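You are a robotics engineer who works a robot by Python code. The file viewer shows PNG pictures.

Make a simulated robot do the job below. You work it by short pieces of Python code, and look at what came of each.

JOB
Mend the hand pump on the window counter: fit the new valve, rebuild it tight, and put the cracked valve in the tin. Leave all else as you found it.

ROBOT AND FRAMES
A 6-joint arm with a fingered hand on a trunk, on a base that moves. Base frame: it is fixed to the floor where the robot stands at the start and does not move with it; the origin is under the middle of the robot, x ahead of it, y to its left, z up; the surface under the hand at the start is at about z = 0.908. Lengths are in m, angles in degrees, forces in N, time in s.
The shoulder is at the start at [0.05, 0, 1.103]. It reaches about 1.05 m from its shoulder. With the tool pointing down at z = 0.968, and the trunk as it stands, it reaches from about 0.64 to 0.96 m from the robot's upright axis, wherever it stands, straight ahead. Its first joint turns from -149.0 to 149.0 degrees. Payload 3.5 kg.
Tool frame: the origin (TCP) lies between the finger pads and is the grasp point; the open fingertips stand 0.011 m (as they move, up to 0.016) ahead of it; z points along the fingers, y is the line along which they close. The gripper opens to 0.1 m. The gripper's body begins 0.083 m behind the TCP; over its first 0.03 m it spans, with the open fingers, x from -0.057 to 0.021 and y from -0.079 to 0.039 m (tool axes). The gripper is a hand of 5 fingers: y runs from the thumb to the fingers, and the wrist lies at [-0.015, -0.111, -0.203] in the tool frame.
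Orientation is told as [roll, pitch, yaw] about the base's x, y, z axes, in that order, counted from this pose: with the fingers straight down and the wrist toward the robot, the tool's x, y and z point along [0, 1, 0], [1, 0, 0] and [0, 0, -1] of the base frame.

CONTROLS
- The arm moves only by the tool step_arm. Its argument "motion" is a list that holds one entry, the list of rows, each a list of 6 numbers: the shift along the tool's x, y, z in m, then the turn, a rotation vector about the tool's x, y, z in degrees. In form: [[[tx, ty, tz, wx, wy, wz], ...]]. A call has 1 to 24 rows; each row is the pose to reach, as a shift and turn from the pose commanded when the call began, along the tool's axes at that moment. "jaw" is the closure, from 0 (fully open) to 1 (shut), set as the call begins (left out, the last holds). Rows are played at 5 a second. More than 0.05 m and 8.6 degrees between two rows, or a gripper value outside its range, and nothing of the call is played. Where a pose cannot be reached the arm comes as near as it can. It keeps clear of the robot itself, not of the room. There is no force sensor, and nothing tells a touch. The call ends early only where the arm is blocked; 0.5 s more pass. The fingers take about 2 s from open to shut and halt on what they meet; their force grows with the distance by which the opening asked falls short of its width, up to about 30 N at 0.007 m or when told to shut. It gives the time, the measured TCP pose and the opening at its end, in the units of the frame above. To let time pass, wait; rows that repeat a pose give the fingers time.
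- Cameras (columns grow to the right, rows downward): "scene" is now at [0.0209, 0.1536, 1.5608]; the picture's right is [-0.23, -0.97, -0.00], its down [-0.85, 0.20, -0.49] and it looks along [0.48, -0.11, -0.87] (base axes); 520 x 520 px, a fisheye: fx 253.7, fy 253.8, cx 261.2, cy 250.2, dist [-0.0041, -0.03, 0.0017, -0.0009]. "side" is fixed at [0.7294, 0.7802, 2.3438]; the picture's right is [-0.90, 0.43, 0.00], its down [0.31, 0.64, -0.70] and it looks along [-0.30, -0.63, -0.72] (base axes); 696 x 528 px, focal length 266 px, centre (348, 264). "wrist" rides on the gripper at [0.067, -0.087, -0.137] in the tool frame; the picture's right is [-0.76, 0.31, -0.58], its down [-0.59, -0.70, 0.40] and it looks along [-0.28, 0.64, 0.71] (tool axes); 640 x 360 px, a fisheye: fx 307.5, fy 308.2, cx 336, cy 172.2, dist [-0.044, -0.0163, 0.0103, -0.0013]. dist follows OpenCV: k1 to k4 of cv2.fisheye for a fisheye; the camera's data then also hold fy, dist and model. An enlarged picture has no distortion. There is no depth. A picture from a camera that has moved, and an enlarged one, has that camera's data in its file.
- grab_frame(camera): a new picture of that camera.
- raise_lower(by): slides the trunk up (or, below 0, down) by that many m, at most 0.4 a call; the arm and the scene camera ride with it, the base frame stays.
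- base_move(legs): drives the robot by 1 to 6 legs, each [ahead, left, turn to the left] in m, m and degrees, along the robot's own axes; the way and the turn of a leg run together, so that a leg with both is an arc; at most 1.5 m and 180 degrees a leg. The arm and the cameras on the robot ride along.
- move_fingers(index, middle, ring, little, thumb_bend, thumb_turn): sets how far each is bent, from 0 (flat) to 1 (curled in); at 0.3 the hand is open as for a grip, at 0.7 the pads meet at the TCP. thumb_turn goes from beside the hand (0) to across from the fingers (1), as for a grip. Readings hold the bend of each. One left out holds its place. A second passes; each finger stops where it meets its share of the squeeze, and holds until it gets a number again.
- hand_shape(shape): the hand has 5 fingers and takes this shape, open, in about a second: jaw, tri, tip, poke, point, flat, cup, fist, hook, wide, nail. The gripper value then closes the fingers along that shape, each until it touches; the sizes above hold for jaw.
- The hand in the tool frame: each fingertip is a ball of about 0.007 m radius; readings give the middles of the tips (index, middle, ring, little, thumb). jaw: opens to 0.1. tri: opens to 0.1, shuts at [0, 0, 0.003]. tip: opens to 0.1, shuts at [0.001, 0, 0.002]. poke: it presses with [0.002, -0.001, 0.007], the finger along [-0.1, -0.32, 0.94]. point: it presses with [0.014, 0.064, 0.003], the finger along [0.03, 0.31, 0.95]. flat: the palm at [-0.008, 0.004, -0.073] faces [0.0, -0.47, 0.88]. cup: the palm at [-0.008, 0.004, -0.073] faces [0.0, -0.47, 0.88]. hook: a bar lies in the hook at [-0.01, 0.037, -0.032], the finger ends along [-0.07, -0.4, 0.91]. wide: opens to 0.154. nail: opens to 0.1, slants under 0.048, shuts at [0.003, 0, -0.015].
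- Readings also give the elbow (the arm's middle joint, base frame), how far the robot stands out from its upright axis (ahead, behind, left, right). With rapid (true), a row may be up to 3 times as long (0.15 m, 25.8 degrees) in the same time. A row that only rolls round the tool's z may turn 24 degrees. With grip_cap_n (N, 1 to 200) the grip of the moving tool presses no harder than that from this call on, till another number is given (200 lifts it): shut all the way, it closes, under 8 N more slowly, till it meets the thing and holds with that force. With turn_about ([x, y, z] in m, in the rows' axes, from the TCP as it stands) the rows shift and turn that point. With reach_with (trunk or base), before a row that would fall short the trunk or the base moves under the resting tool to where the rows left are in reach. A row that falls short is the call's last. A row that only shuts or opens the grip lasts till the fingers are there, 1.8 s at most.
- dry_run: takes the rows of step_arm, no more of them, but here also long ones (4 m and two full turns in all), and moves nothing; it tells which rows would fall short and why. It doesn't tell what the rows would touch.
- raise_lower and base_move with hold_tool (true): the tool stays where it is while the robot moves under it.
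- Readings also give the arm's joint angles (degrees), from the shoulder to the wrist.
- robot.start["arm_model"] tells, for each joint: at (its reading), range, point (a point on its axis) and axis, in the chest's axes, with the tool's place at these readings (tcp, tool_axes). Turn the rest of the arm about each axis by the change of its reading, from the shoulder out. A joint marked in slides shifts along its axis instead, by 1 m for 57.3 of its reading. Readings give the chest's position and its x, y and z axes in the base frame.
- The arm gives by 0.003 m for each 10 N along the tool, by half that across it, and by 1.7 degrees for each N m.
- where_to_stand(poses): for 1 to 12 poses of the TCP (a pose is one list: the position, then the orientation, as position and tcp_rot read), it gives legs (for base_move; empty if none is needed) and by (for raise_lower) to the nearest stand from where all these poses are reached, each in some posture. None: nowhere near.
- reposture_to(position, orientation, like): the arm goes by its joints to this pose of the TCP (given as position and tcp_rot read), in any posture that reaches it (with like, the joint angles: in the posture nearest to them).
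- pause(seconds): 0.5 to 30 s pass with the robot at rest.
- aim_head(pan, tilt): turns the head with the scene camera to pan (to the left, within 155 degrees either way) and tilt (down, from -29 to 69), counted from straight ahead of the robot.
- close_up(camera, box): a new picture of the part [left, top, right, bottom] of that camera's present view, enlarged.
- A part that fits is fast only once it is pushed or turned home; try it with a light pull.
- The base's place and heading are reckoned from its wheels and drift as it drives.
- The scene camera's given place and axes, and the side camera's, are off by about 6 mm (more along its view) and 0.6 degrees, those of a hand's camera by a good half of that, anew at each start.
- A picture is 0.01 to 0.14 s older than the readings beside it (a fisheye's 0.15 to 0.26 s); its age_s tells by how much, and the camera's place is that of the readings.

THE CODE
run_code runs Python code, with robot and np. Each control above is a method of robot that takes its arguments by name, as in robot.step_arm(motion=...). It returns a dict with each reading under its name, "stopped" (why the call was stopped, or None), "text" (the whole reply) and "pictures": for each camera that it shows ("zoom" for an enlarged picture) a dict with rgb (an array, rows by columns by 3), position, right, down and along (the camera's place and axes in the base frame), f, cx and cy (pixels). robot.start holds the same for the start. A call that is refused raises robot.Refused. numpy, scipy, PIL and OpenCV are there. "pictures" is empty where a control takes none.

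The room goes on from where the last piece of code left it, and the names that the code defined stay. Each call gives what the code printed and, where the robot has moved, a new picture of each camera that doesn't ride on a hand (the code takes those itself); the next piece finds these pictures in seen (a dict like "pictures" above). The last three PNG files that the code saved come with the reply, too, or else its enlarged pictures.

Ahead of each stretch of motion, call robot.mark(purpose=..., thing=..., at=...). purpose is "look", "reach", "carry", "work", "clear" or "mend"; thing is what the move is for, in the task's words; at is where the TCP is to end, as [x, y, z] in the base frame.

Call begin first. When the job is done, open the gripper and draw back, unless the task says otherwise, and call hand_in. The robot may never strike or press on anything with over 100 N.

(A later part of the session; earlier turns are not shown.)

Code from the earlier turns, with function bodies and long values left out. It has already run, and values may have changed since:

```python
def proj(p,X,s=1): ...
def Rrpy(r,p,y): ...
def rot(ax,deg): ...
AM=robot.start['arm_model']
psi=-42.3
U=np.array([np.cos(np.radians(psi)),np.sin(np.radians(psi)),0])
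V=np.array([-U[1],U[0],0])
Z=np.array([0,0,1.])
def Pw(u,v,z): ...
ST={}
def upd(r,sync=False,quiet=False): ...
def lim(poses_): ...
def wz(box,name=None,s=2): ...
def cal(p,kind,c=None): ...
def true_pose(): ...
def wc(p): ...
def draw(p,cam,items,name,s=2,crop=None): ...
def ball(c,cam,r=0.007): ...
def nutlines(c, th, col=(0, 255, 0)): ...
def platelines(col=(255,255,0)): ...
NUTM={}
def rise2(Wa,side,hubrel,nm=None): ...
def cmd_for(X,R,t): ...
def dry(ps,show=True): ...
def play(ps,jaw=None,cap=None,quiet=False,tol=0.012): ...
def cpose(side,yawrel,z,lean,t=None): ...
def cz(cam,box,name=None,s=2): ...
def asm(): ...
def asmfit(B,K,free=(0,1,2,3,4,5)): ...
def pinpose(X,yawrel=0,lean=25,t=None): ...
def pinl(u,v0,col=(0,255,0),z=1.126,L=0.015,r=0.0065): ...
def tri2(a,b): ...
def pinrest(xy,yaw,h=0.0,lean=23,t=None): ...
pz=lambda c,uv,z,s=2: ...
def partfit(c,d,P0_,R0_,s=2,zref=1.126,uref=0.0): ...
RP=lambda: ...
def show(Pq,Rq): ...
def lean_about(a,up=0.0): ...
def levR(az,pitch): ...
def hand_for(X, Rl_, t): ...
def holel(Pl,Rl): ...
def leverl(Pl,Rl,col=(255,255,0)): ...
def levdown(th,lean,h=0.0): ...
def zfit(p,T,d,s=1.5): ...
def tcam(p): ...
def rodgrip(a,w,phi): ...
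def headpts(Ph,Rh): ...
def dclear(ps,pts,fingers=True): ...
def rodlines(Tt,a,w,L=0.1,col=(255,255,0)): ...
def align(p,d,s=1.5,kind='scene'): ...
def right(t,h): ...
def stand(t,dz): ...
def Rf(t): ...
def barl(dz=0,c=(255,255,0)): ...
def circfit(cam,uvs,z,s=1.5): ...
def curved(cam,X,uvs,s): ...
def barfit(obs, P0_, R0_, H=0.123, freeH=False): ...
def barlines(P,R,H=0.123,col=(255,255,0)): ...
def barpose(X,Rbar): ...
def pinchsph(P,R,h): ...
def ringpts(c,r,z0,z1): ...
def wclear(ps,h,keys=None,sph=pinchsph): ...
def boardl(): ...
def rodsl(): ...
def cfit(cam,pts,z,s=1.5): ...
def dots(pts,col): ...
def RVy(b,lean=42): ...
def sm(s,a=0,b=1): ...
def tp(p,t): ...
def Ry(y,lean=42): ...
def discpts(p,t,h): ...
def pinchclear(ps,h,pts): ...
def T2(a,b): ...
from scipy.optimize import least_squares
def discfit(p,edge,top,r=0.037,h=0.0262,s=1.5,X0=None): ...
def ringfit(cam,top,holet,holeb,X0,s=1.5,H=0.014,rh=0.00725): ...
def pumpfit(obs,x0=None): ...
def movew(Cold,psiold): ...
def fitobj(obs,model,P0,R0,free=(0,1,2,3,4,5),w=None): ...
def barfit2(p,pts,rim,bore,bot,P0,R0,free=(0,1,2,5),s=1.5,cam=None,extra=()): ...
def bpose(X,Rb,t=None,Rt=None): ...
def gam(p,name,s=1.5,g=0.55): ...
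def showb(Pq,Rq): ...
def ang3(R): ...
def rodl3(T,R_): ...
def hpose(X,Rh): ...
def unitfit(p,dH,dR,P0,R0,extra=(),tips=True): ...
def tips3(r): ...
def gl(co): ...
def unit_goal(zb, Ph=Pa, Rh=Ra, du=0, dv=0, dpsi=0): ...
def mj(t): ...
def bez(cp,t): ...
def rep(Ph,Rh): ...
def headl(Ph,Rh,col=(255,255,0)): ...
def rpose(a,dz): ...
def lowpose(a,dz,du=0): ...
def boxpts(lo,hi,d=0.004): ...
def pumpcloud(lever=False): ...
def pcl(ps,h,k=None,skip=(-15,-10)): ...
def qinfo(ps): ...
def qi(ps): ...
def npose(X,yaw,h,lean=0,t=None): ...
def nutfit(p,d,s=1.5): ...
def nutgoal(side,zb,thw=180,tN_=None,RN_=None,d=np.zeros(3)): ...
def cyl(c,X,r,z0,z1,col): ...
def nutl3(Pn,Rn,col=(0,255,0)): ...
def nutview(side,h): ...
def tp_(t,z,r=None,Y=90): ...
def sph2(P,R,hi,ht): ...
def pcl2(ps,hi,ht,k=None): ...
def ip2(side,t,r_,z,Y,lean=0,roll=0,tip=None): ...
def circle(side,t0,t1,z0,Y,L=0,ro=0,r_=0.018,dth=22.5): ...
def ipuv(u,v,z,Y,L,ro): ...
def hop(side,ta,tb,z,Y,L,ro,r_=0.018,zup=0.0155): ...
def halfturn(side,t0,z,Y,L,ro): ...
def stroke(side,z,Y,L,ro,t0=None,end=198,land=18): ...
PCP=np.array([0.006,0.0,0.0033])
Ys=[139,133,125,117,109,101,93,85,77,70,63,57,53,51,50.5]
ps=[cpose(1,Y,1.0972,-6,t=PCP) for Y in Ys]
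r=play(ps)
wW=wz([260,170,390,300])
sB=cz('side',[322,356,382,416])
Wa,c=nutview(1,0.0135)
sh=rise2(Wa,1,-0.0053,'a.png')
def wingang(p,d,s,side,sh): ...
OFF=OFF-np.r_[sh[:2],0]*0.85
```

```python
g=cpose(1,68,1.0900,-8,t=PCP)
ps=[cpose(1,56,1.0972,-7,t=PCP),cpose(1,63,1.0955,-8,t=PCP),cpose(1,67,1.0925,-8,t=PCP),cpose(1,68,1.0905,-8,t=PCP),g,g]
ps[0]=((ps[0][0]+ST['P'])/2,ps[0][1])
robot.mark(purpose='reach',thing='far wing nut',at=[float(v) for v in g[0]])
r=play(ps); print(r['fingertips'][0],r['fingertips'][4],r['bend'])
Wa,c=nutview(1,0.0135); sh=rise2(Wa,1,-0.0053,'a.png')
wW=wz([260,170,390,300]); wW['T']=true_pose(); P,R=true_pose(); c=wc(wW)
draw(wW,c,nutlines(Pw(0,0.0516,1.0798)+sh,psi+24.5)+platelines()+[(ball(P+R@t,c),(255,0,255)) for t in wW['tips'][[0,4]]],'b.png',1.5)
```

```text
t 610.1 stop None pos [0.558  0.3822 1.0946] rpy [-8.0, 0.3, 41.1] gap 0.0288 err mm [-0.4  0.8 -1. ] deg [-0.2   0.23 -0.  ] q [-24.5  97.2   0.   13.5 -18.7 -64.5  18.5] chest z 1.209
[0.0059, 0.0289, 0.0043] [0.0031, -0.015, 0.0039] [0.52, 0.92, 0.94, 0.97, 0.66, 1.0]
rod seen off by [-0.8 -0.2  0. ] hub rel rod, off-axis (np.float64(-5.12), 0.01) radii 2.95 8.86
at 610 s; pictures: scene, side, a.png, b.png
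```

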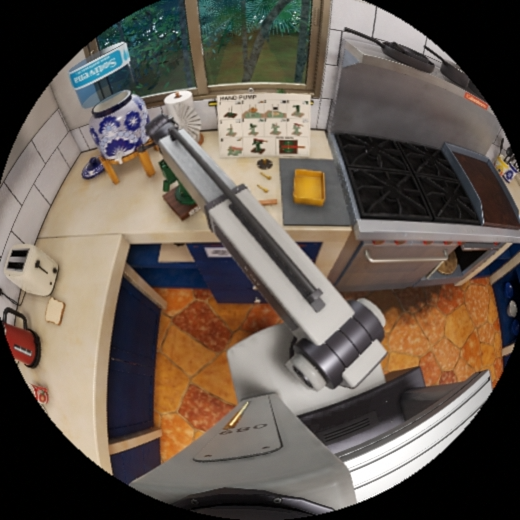

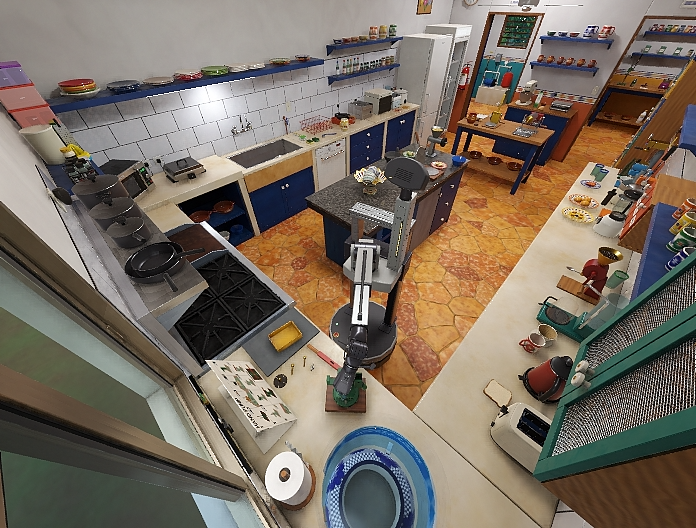

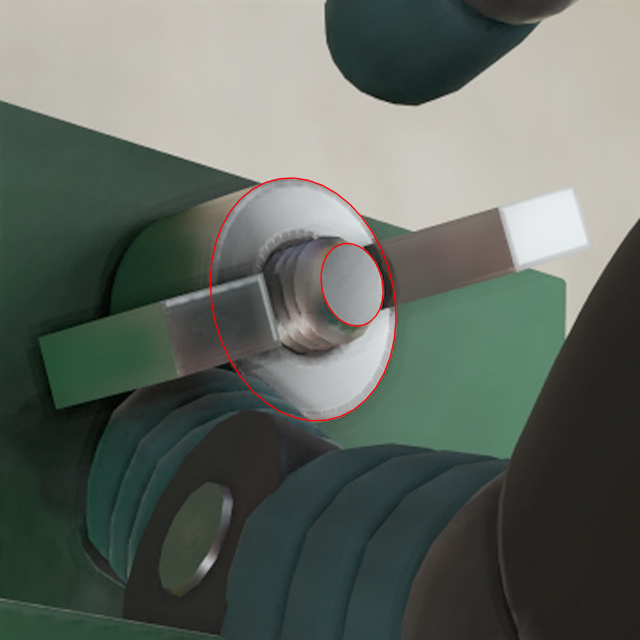

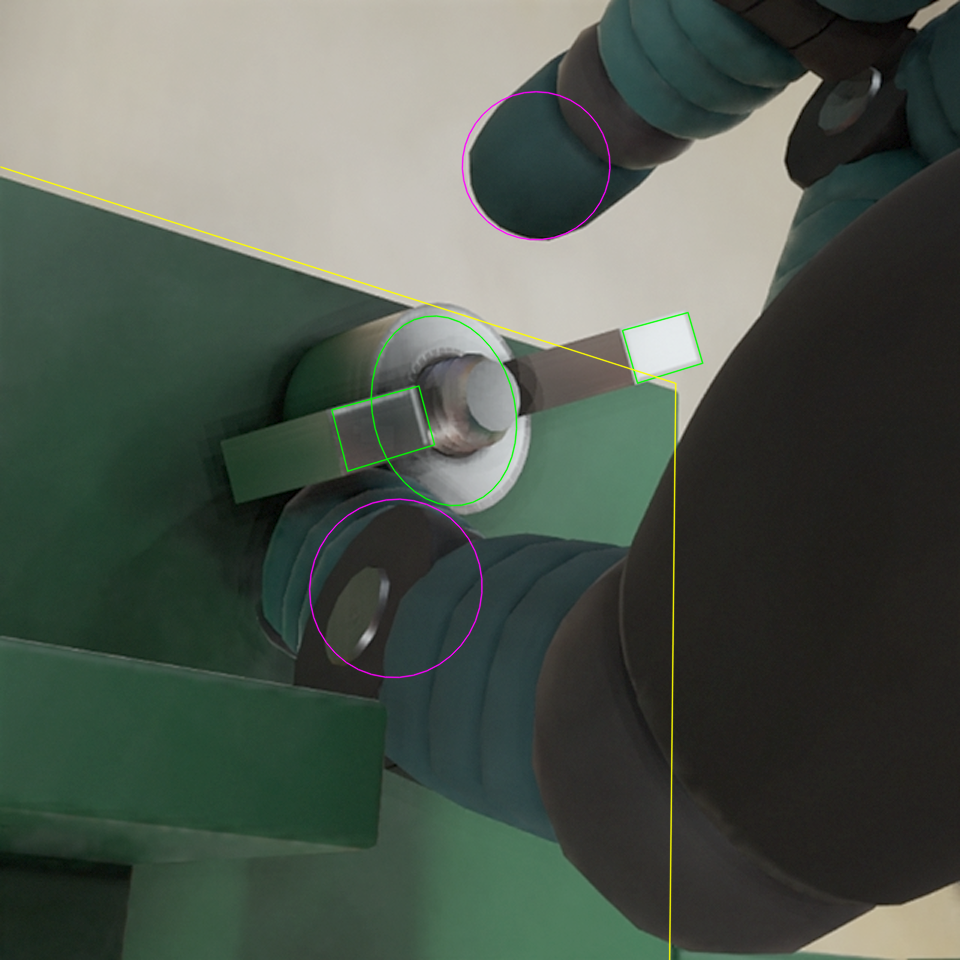

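```python
OFF=OFF-np.r_[sh[:2],0]*0.6
r=upd(robot.move_fingers(index=0.668,thumb_bend=0.68,thumb_turn=0.955)); print(r['fingertips'][0],r['fingertips'][4],r['bend'])
ps=[cpose(1,Y,1.0900,-8,t=PCP) for Y in (66,62,57,52,47,43,40,38.5,38,38)]
robot.mark(purpose='work',thing='far wing nut',at=[float(v) for v in ps[-1][0]])
r=play(ps); print(r['fingertips'][0],r['fingertips'][4],r['bend'])
wW=wz([260,170,390,300]); wW['T']=true_pose(); P,R=true_pose(); c=wc(wW)
draw(wW,c,nutlines(Pw(0,0.0516,1.0798),psi+0)+platelines()+[(ball(P+R@t,c),(255,0,255)) for t in wW['tips'][[0,4]]],'b.png',1.5)
sB=cz('side',[322,356,382,416]); draw(sB,cal(sB,'side'),rodsl()+boardl(),'a.png',1.5)
```

```text
t 611.4 stop None pos [0.5566 0.3807 1.0936] rpy [-7.9, 0.4, 41.2] gap 0.0124 err mm [-1.8 -0.7 -2. ] deg [-0.19  0.37  0.1 ] q [-24.5  97.1   0.   13.5 -18.7 -64.5  18.5] chest z 1.2098
[0.0065, 0.0171, 0.0045] [0.0073, -0.0125, 0.003] [0.63, 0.92, 0.94, 0.97, 0.66, 0.98]
t 613.6 stop None pos [0.5547 0.3799 1.0934] rpy [-7.8, 0.3, 11.5] gap 0.0124 err mm [-0.7 -0.4 -2.2] deg [0.14 0.33 0.4 ] q [-28.   96.8   0.   15.4 -33.  -78.9  50. ] chest z 1.2098
[0.0065, 0.0171, 0.0045] [0.0047, -0.0104, 0.0027] [0.62, 0.92, 0.94, 0.97, 0.67, 1.0]
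at 614 s; pictures: scene, side, b.png, a.png
```

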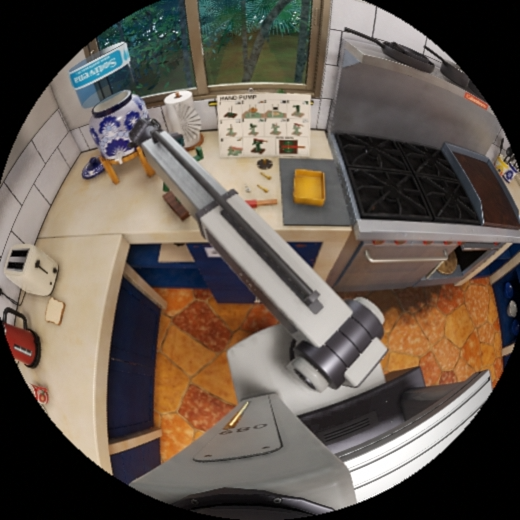

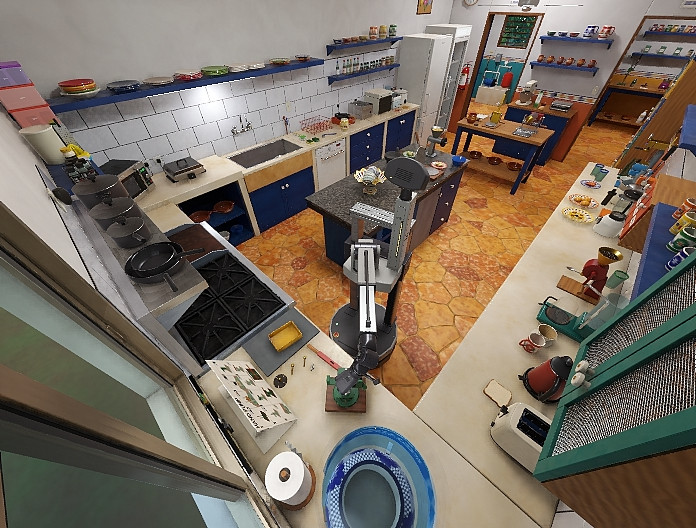

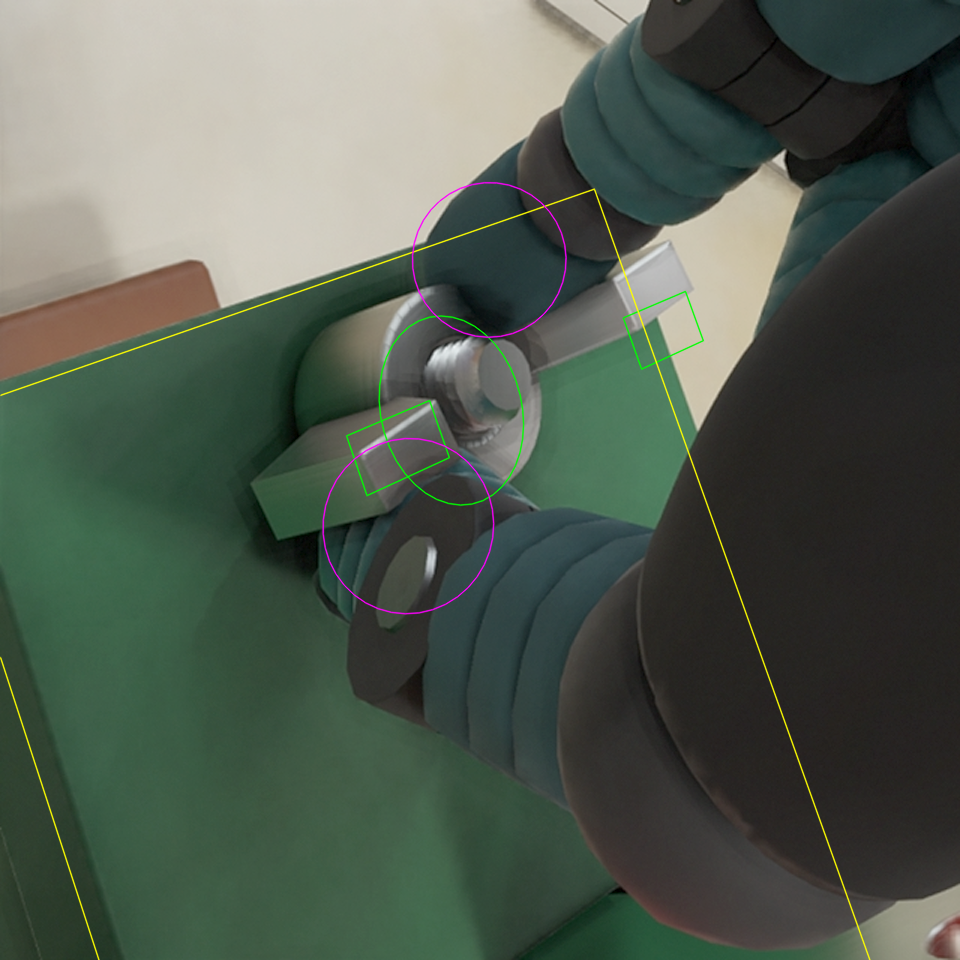

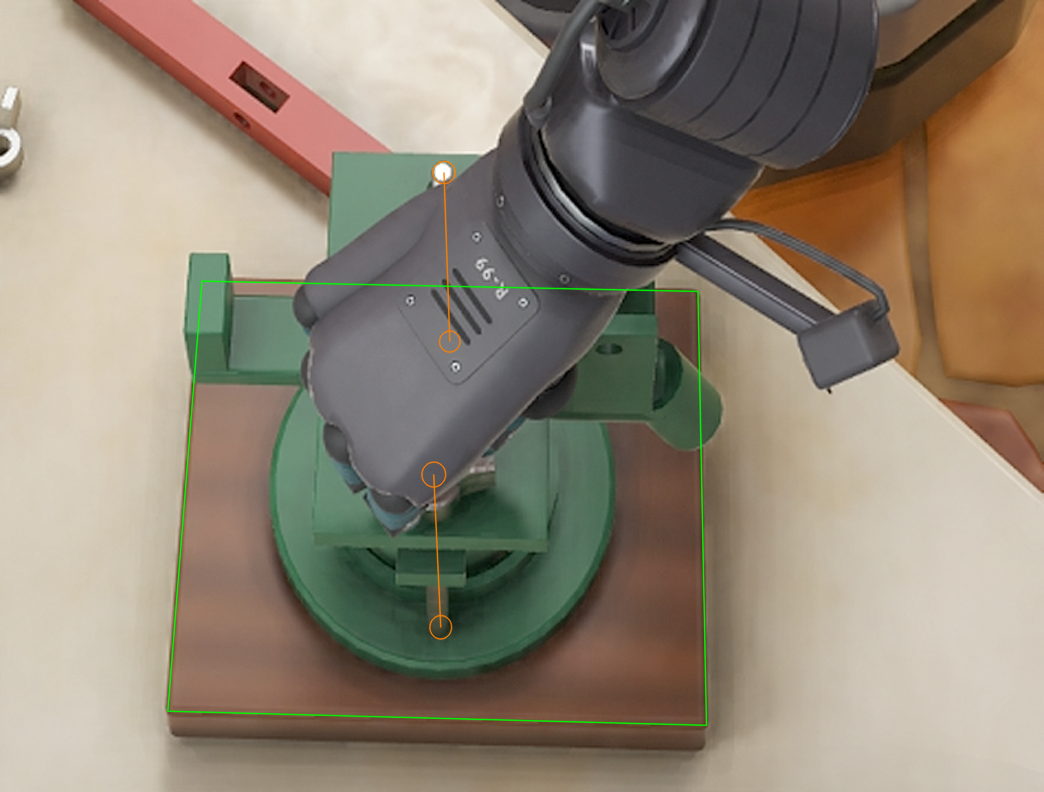

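```python
wingang(wW,{'aol':(670,241),'aor':(694,288),'ail':(612,279),'air':(637,324),'bor':(360,453),'bir':(432,402),'blr':(250,483),'bll':(279,541)},1.5,1,np.zeros(3))
ps=[cpose(1,Y,1.0903,L,t=PCP) for Y,L in ((36,-8),(32,-8),(28,-7.5),(24,-7),(21,-6.5),(20,-6),(20,-6))]
print(qi(ps),pcl2(ps,0.017,0.012))
robot.mark(purpose='work',thing='far wing nut',at=[float(v) for v in ps[-1][0]])
r=play(ps); print(r['fingertips'][0],r['fingertips'][4],r['bend'])
wW=wz([260,170,390,300]); wW['T']=true_pose(); P,R=true_pose(); c=wc(wW)
draw(wW,c,nutlines(Pw(0,0.0516,1.0798),psi+0)+platelines()+[(ball(P+R@t,c),(255,0,255)) for t in wW['tips'][[0,4]]],'b.png',1.5)
sB=cz('side',[322,356,382,416]); draw(sB,cal(sB,'side'),rodsl()+boardl(),'a.png',1.5)
```

```text
wing 8.9 shift [1.  1.5] rms 2.5
ok q4 17 j6 -88 j7 52..67 (8, 0, 7)
t 615.0 stop None pos [0.5535 0.3815 1.095 ] rpy [-6.0, 0.2, -6.8] gap 0.0122 err mm [-0.2  1.4 -0.7] deg [0.02 0.2  0.1 ] q [-29.   96.6   0.   16.9 -36.3 -88.3  66.8] chest z 1.2098
[0.0065, 0.0171, 0.0045] [0.0047, -0.0104, 0.0027] [0.63, 0.92, 0.94, 0.97, 0.67, 1.0]
at 615 s; pictures: scene, side, b.png, a.png
```

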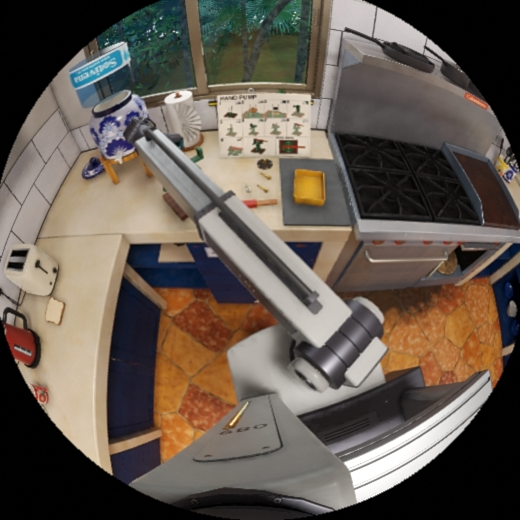

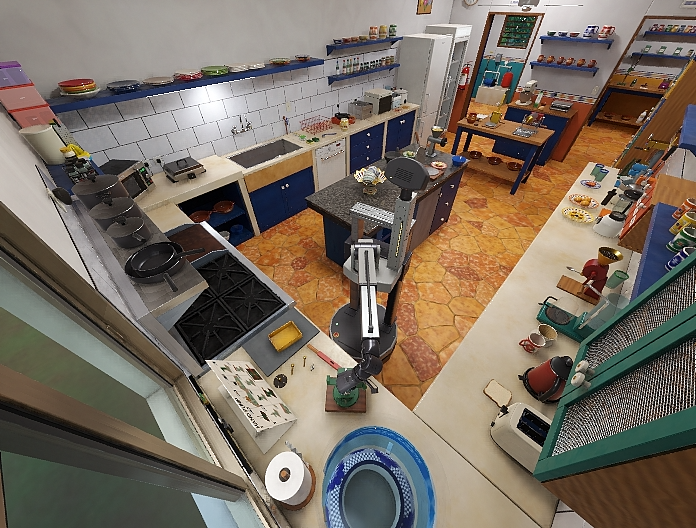

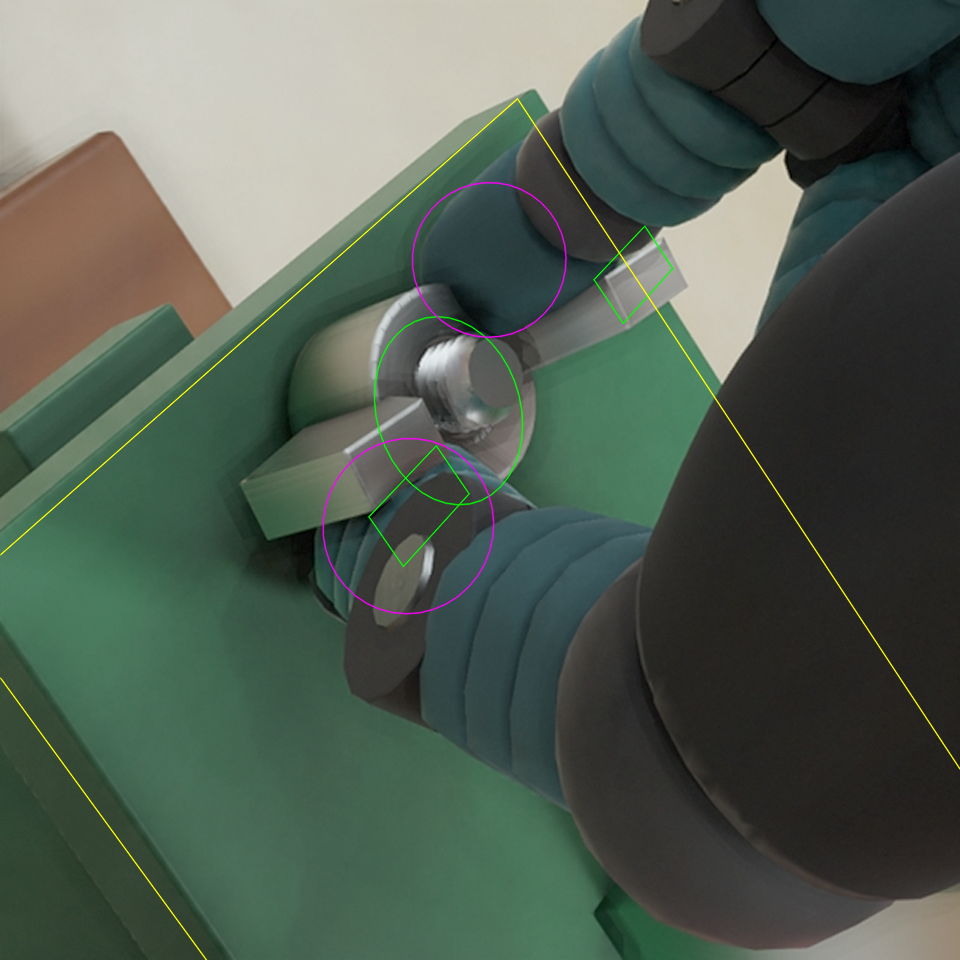

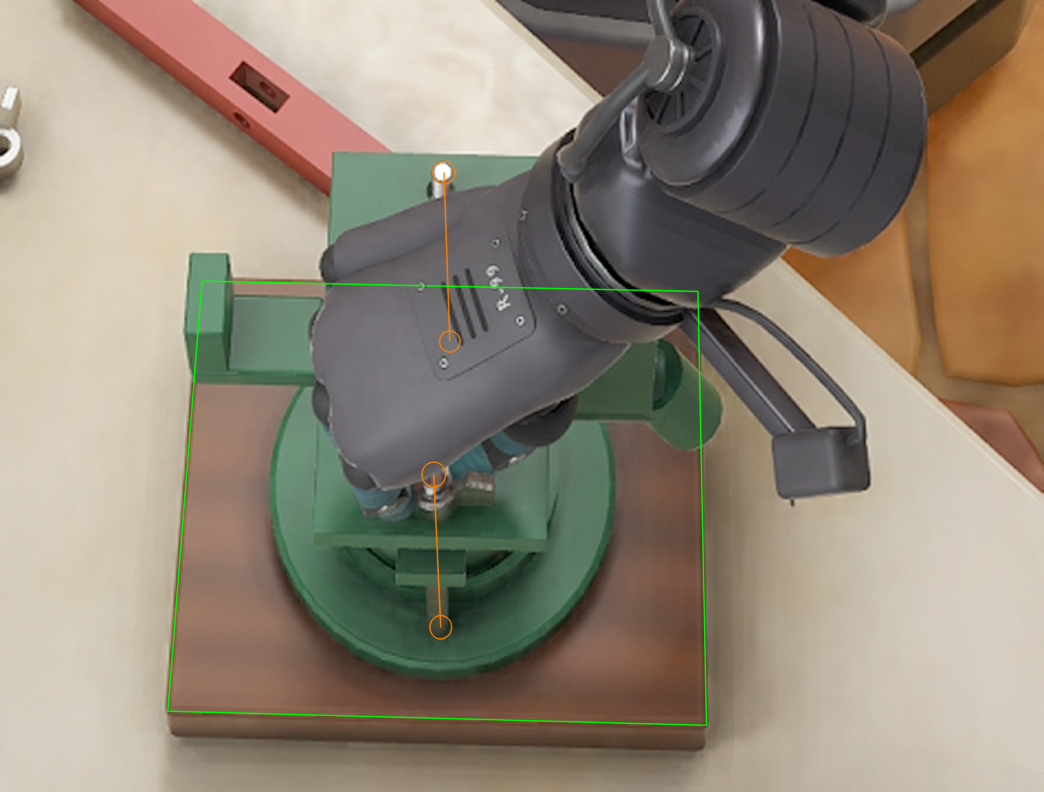

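```python
wingang(wW,{'aol':(663,238),'aor':(688,285),'ail':(605,277),'air':(630,322),'bor':(345,452),'bir':(420,400),'blr':(241,483),'bll':(270,540)},1.5,1,np.zeros(3))
def cp2(side,Y,z,L,ro,t=None):
    R=Rrpy(0,0,psi+Y)@rot([0,1,0],L)@rot([1,0,0],ro); return cmd_for(Pw(0,side*0.0516,z),R,PCP if t is None else t)
for Y in (10,0,-10,-20,-30):
    o=[]
    for L in(-6,0,6,12,18):
        for ro in(-15,0):
            g=cp2(1,Y,1.0905,L,ro); b,lo,hi=lim([g]); o.append('%d/%d:%d,%.1f,%d'%(L,ro,pcl2([g],0.017,0.012)[0],hi[3],lo[5]))
    print(Y,'  '.join(o))
print(AM['range'])
Wa,c=nutview(1,0.0135); sh=rise2(Wa,1,-0.0053,'a.png')
```

```text
wing 170.7 shift [1.1 1.3] rms 2.2
10 -6/-15:5,17.1,-91  -6/0:8,17.9,-94  0/-15:-1,16.1,-88  0/0:4,16.7,-89  6/-15:-6,15.1,-84  6/0:-1,15.5,-84  12/-15:-8,14.1,-80  12/0:-4,14.2,-79  18/-15:-10,13.1,-76  18/0:-4,13.1,-74
0 -6/-15:0,18.7,-99  -6/0:4,19.0,-100  0/-15:-1,17.7,-96  0/0:-2,17.8,-95  6/-15:-6,16.7,-92  6/0:-6,16.5,-90  12/-15:-8,15.7,-88  12/0:-6,15.3,-86  18/-15:-9,14.7,-84  18/0:-3,14.1,-80
-10 -6/-15:0,20.3,-107  -6/0:3,20.1,-106  0/-15:-4,19.3,-103  0/0:-2,18.9,-101  6/-15:-5,18.3,-100  6/0:-7,17.7,-97  12/-15:-7,17.4,-96  12/0:-7,16.5,-92  18/-15:-9,16.4,-93  18/0:-9,15.3,-87
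-20 -6/-15:7,21.9,-114  -6/0:3,21.2,-111  0/-15:2,20.9,-111  0/0:-2,20.0,-107  6/-15:-2,20.0,-107  6/0:-7,18.8,-103  12/-15:-5,19.1,-104  12/0:-8,17.7,-98  18/-15:-8,18.2,-101  18/0:-9,16.6,-94
-30 -6/-15:10,23.3,-121  -6/0:4,22.2,-116  0/-15:5,22.4,-118  0/0:-1,21.1,-112  6/-15:0,21.6,-115  6/0:-4,20.0,-108  12/-15:-2,20.7,-112  12/0:-8,19.0,-104  18/-15:-4,19.9,-109  18/0:-9,18.0,-100
[[-147.0, 147.0], [38.0, 138.0], [0.0, 0.0], [0.0, 19.0], [-164.0, 164.0], [-115.0, 115.0], [-172.0, 172.0]]
rod seen off by [1.2 1.2 0. ] hub rel rod, off-axis (np.float64(-4.85), 0.26) radii 2.96 8.7
at 615 s; pictures: a.png
```

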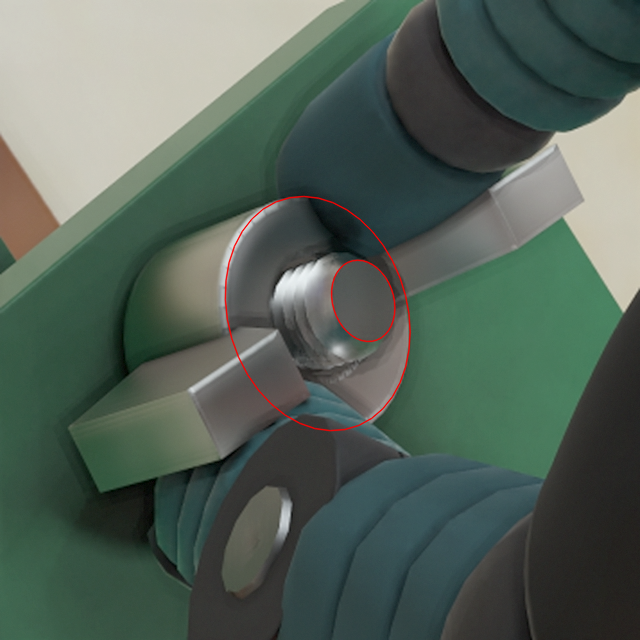

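```python
ps=[cpose(1,Y,1.0903,-6,t=PCP) for Y in (18.5,15.5,12.5,10,8.5,8,8)]
print(qi(ps),pcl2(ps,0.017,0.012))
if dry(ps):
    robot.mark(purpose='work',thing='far wing nut',at=[float(v) for v in ps[-1][0]])
    r=play(ps); print(r['fingertips'][0],r['fingertips'][4],r['bend'])
wW=wz([260,170,390,300]); wW['T']=true_pose(); P,R=true_pose(); c=wc(wW)
draw(wW,c,nutlines(Pw(0.0011,0.0529,1.0798),psi-21)+platelines()+[(ball(P+R@t,c),(255,0,255)) for t in wW['tips'][[0,4]]],'b.png',1.5)
sB=cz('side',[322,356,382,416]); draw(sB,cal(sB,'side'),rodsl()+boardl(),'a.png',1.5)
```

```text
ok q4 18 j6 -95 j7 68..76 (7, 5, 13)
every row is in reach
t 616.6 stop None pos [0.5515 0.3817 1.0952] rpy [-6.2, 0.2, -18.6] gap 0.012 err mm [-1.   1.4 -0.5] deg [-0.13  0.25  0.3 ] q [-29.4  96.5   0.   18.2 -37.4 -95.5  76.5] chest z 1.2086
[0.0065, 0.0171, 0.0045] [0.0047, -0.0104, 0.0027] [0.63, 0.92, 0.94, 0.97, 0.67, 1.0]
at 617 s; pictures: scene, side, b.png, a.png
```

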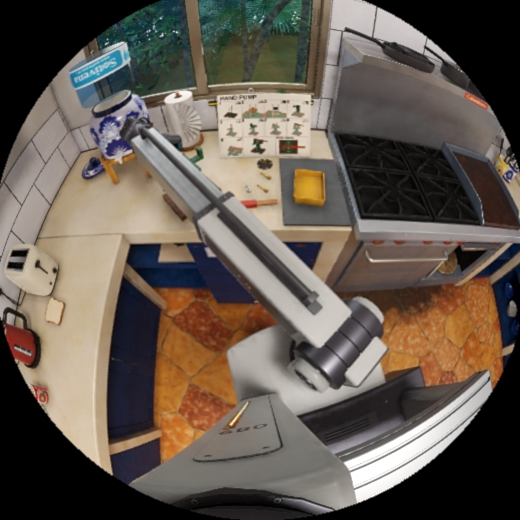

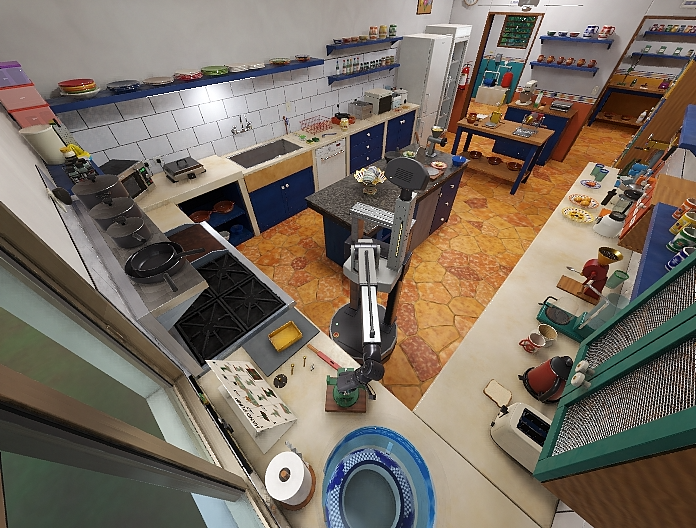

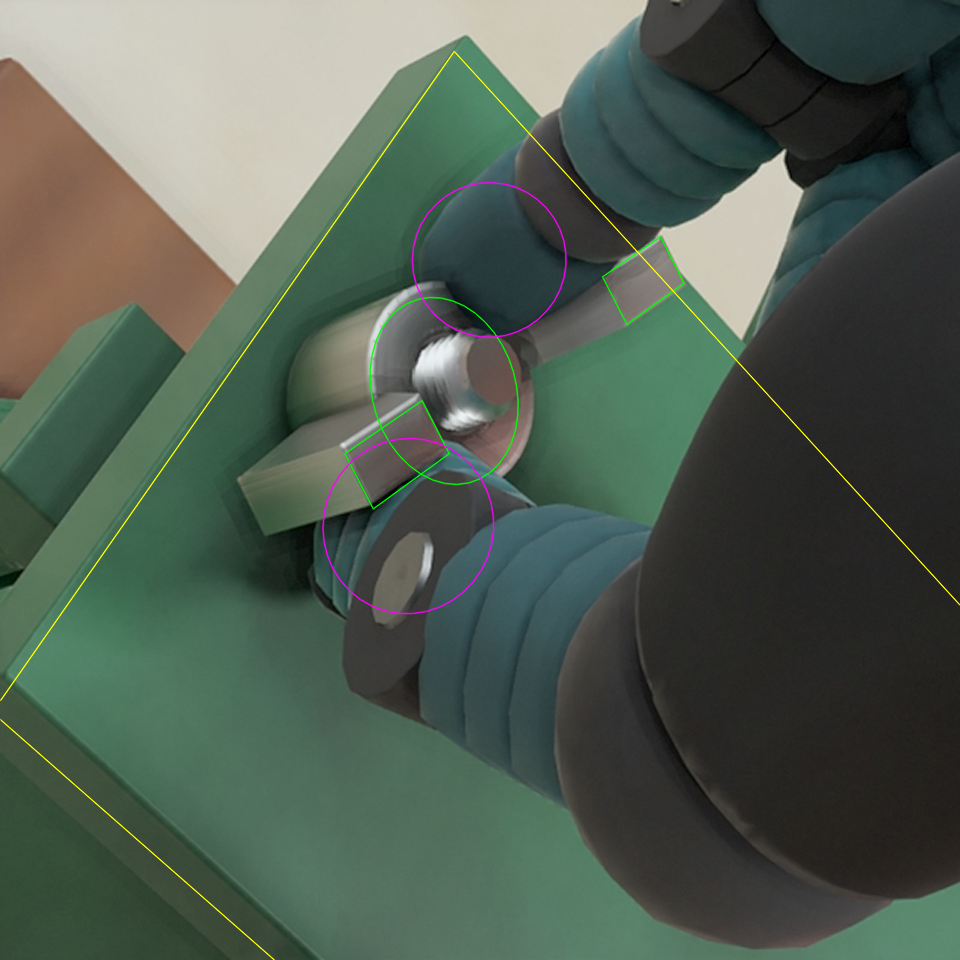

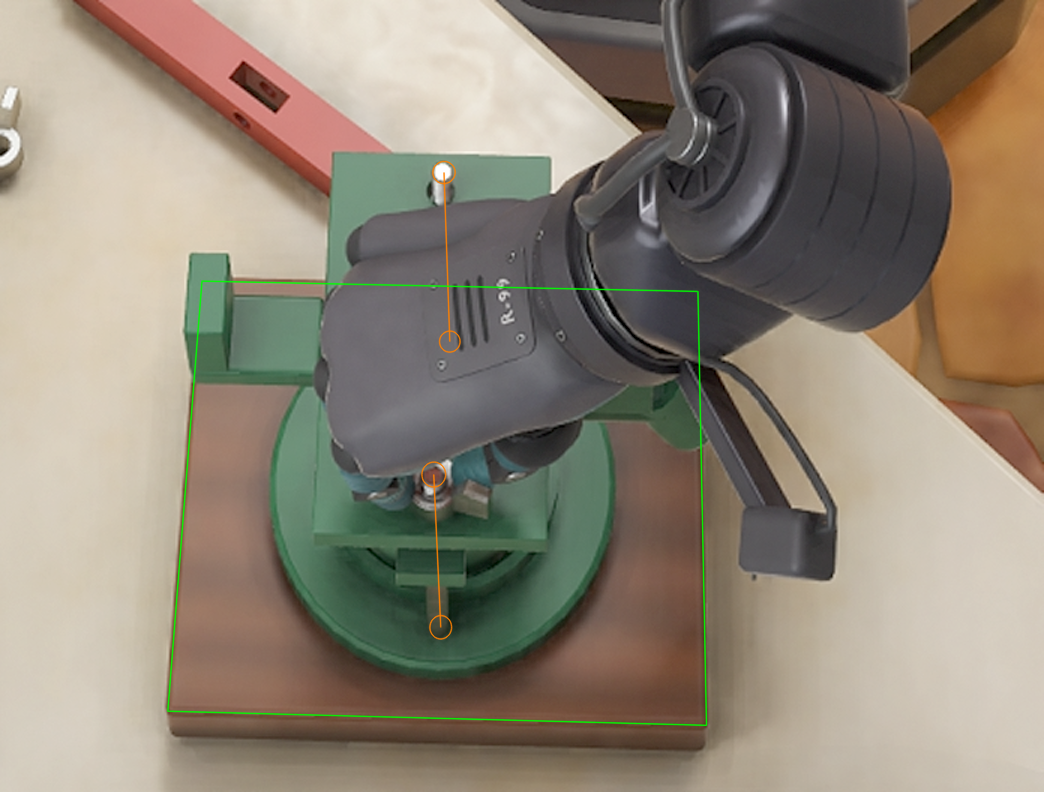

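```python
OFF=OFF-(U*0.0011+V*0.0013)*0.7
r=upd(robot.move_fingers(index=0.60,thumb_bend=0.625)); print(r['fingertips'][0],r['fingertips'][4],r['bend'])
hi,ht=r['fingertips'][0][1],-r['fingertips'][4][1]
O0=OFF.copy(); O1=np.array([-0.0003,0.0022,-0.0015]); print(O0)
Ys=[11,17,25,33.4,41.8,50.2,58.6,67,75.4,83.8,92,100,106,110,111.5,112]
zs=[1.0915,1.094,1.0965,1.098,1.098,1.098,1.098,1.098,1.098,1.098,1.098,1.097,1.0945,1.092,1.0908,1.0906]
ps=[]
for Y,z in zip(Ys,zs):
    OFF=O0+(O1-O0)*np.clip((Y-40)/70,0,1); ps.append(cpose(1,Y,z,-6+4*np.clip((Y-70)/40,0,1),t=PCP))
print(qi(ps),pcl2(ps,hi,ht))
robot.mark(purpose='reach',thing='far wing nut',at=[float(v) for v in ps[-1][0]])
r=play(ps+[ps[-1]]); print(r['fingertips'][0],r['fingertips'][4],r['bend'])
Wa,c=nutview(1,0.0135); sh=rise2(Wa,1,-0.0053,'a.png')
wW=wz([260,170,390,300]); wW['T']=true_pose(); P,R=true_pose(); c=wc(wW)
draw(wW,c,nutlines(Pw(0,0.0516,1.0798)+sh,psi-21)+platelines()+[(ball(P+R@t,c),(255,0,255)) for t in wW['tips'][[0,4]]],'b.png',1.5)
```

```text
t 617.8 stop None pos [0.5516 0.3809 1.0945] rpy [-6.1, 0.2, -18.5] gap 0.0262 err mm [-0.9  0.6 -1.2] deg [-0.03  0.22  0.4 ] q [-29.4  96.5   0.   18.2 -37.4 -95.7  76.5] chest z 1.2093
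[0.0058, 0.0221, 0.0052] [0.007, -0.0192, 0.0032] [0.56, 0.92, 0.94, 0.97, 0.62, 0.97]
[ 0.0006  0.     -0.0015]
ok q4 18 j6 -93 j7 -38..74 (6, 14, 7)
t 621.4 stop None pos [0.5621 0.3824 1.0946] rpy [-2.4, 0.1, 85.3] gap 0.0276 err mm [-0.1 -1.  -1. ] deg [-0.13 -0.39  0.2 ] q [-16.3  97.    0.   14.3  20.1 -65.7 -38.3] chest z 1.2093
[0.006, 0.0242, 0.0057] [0.0058, -0.0194, 0.0035] [0.54, 0.92, 0.94, 0.97, 0.62, 0.98]
rod seen off by [-1.6 -0.4  0. ] hub rel rod, off-axis (np.float64(-5.81), 0.04) radii 2.94 8.71
at 621 s; pictures: scene, side, a.png, b.png
```

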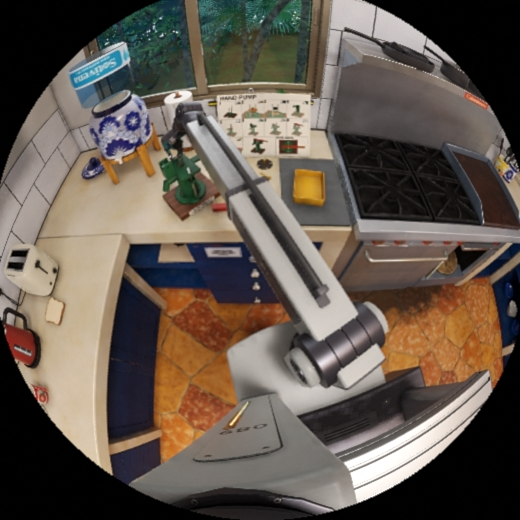

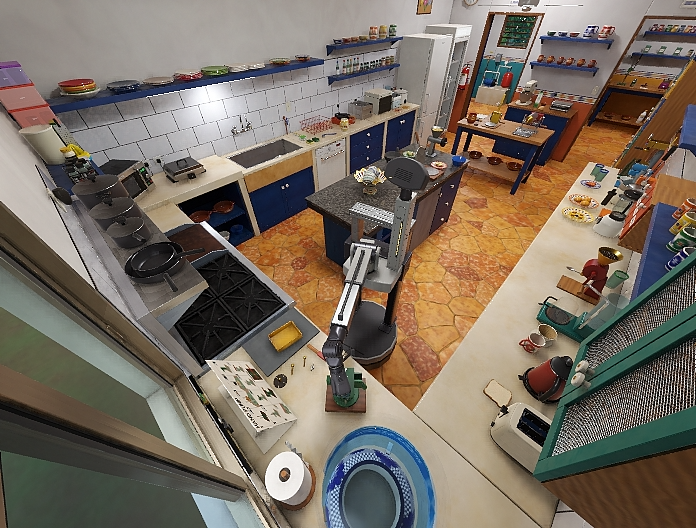

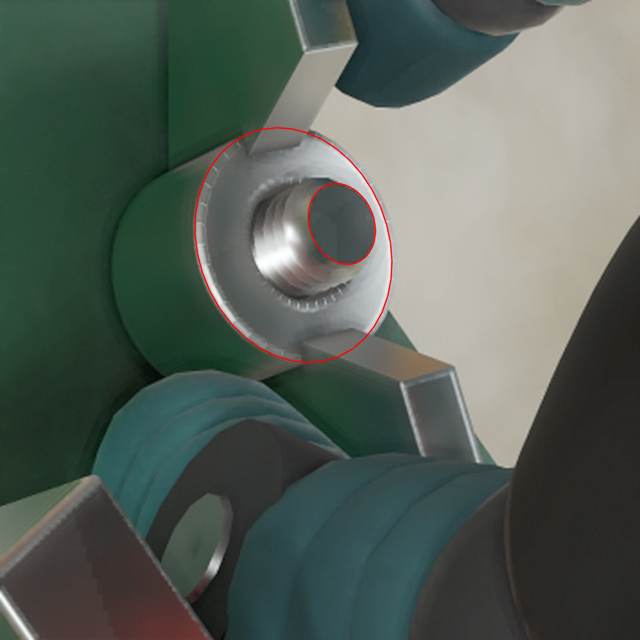

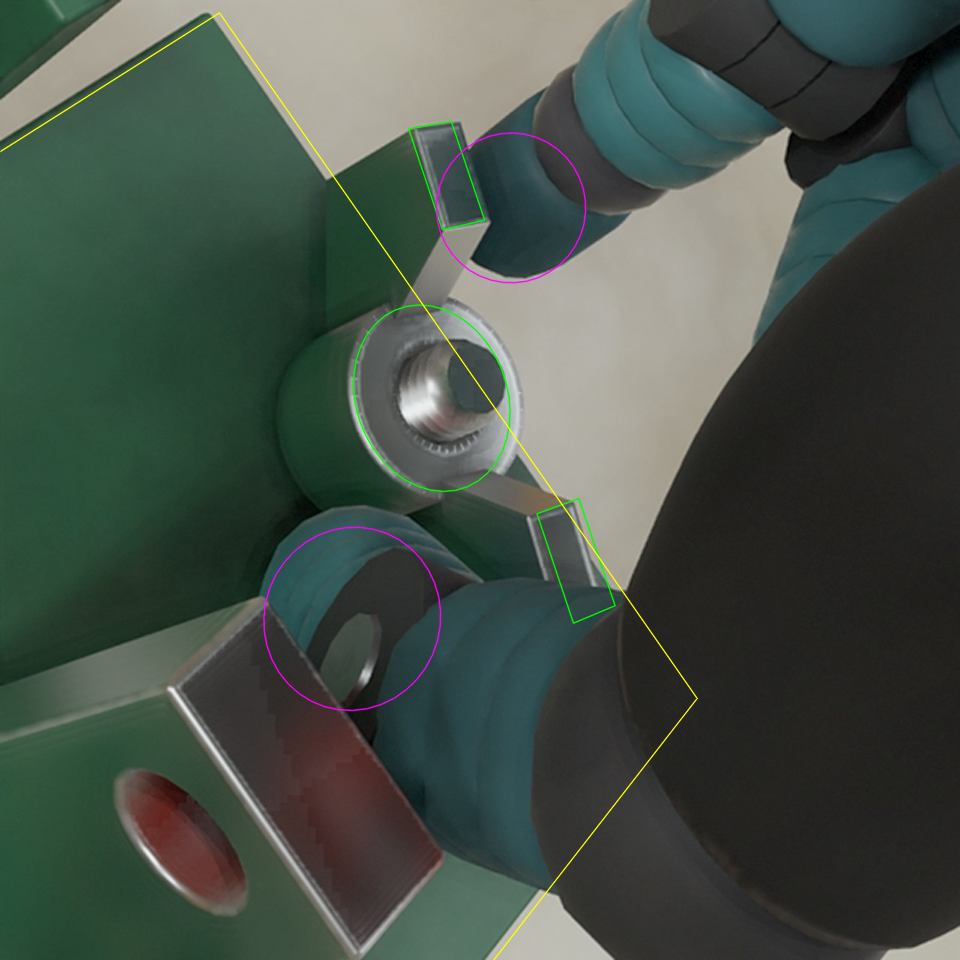

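```python
OFF=OFF-np.r_[sh[:2],0]*0.8
r=play([cpose(1,110,1.0906,-2,t=PCP)]*2,quiet=True)
r=upd(robot.move_fingers(index=0.668,thumb_bend=0.68,thumb_turn=0.955)); print(r['fingertips'][0],r['fingertips'][4],r['bend'])
wP=wz([260,170,390,300]); wP['T']=true_pose(); P,R=true_pose(); c=wc(wP)
draw(wP,c,nutlines(Pw(0,0.0516,1.0798),psi-21)+platelines()+[(ball(P+R@t,c),(255,0,255)) for t in wP['tips'][[0,4]]],'c.png',1.5)
O0=OFF.copy(); O1=np.array([0.0012,0.0006,-0.0015]); ps=[]
for Y in (108,103,96,89,82,75,70,66.5,65,65):
    OFF=O0+(O1-O0)*(110-Y)/50; ps.append(cpose(1,Y,1.0906,-2-5*(110-Y)/45,t=PCP))
print(pcl2(ps,0.014,0.014))
robot.mark(purpose='work',thing='far wing nut',at=[float(v) for v in ps[-1][0]])
r=play(ps); print(r['fingertips'][0],r['fingertips'][4],r['bend'])
wW=wz([260,170,390,300]); wW['T']=true_pose(); P,R=true_pose(); c=wc(wW)
draw(wW,c,nutlines(Pw(0,0.0516,1.0798),psi-66)+platelines()+[(ball(P+R@t,c),(255,0,255)) for t in wW['tips'][[0,4]]],'b.png',1.5)
sB=cz('side',[322,356,382,416]); draw(sB,cal(sB,'side'),rodsl()+boardl(),'a.png',1.5)
```

```text
t 623.2 stop None pos [0.5591 0.3825 1.0948] rpy [-1.9, 0.1, 83.2] gap 0.0126 err mm [-1.8 -1.  -0.8] deg [-0.09  0.11  0.1 ] q [-16.5  97.    0.   14.2  19.1 -65.1 -35.7] chest z 1.2093
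[0.0065, 0.0157, 0.0041] [0.0053, -0.0117, 0.0037] [0.62, 0.92, 0.94, 0.97, 0.67, 0.99]
(4, 3, 7)
t 625.4 stop None pos [0.5578 0.3817 1.0974] rpy [-7.0, 0.1, 38.2] gap 0.0092 err mm [-0.5  0.7  1.3] deg [-0.06  0.08  0.1 ] q [-24.7  97.4   0.   13.5 -19.7 -65.2  21.9] chest z 1.2093
[0.0067, 0.0141, 0.0038] [0.0088, -0.0104, 0.0021] [0.64, 0.92, 0.94, 0.97, 0.66, 0.97]
at 625 s; pictures: scene, side, c.png, b.png, a.png
```

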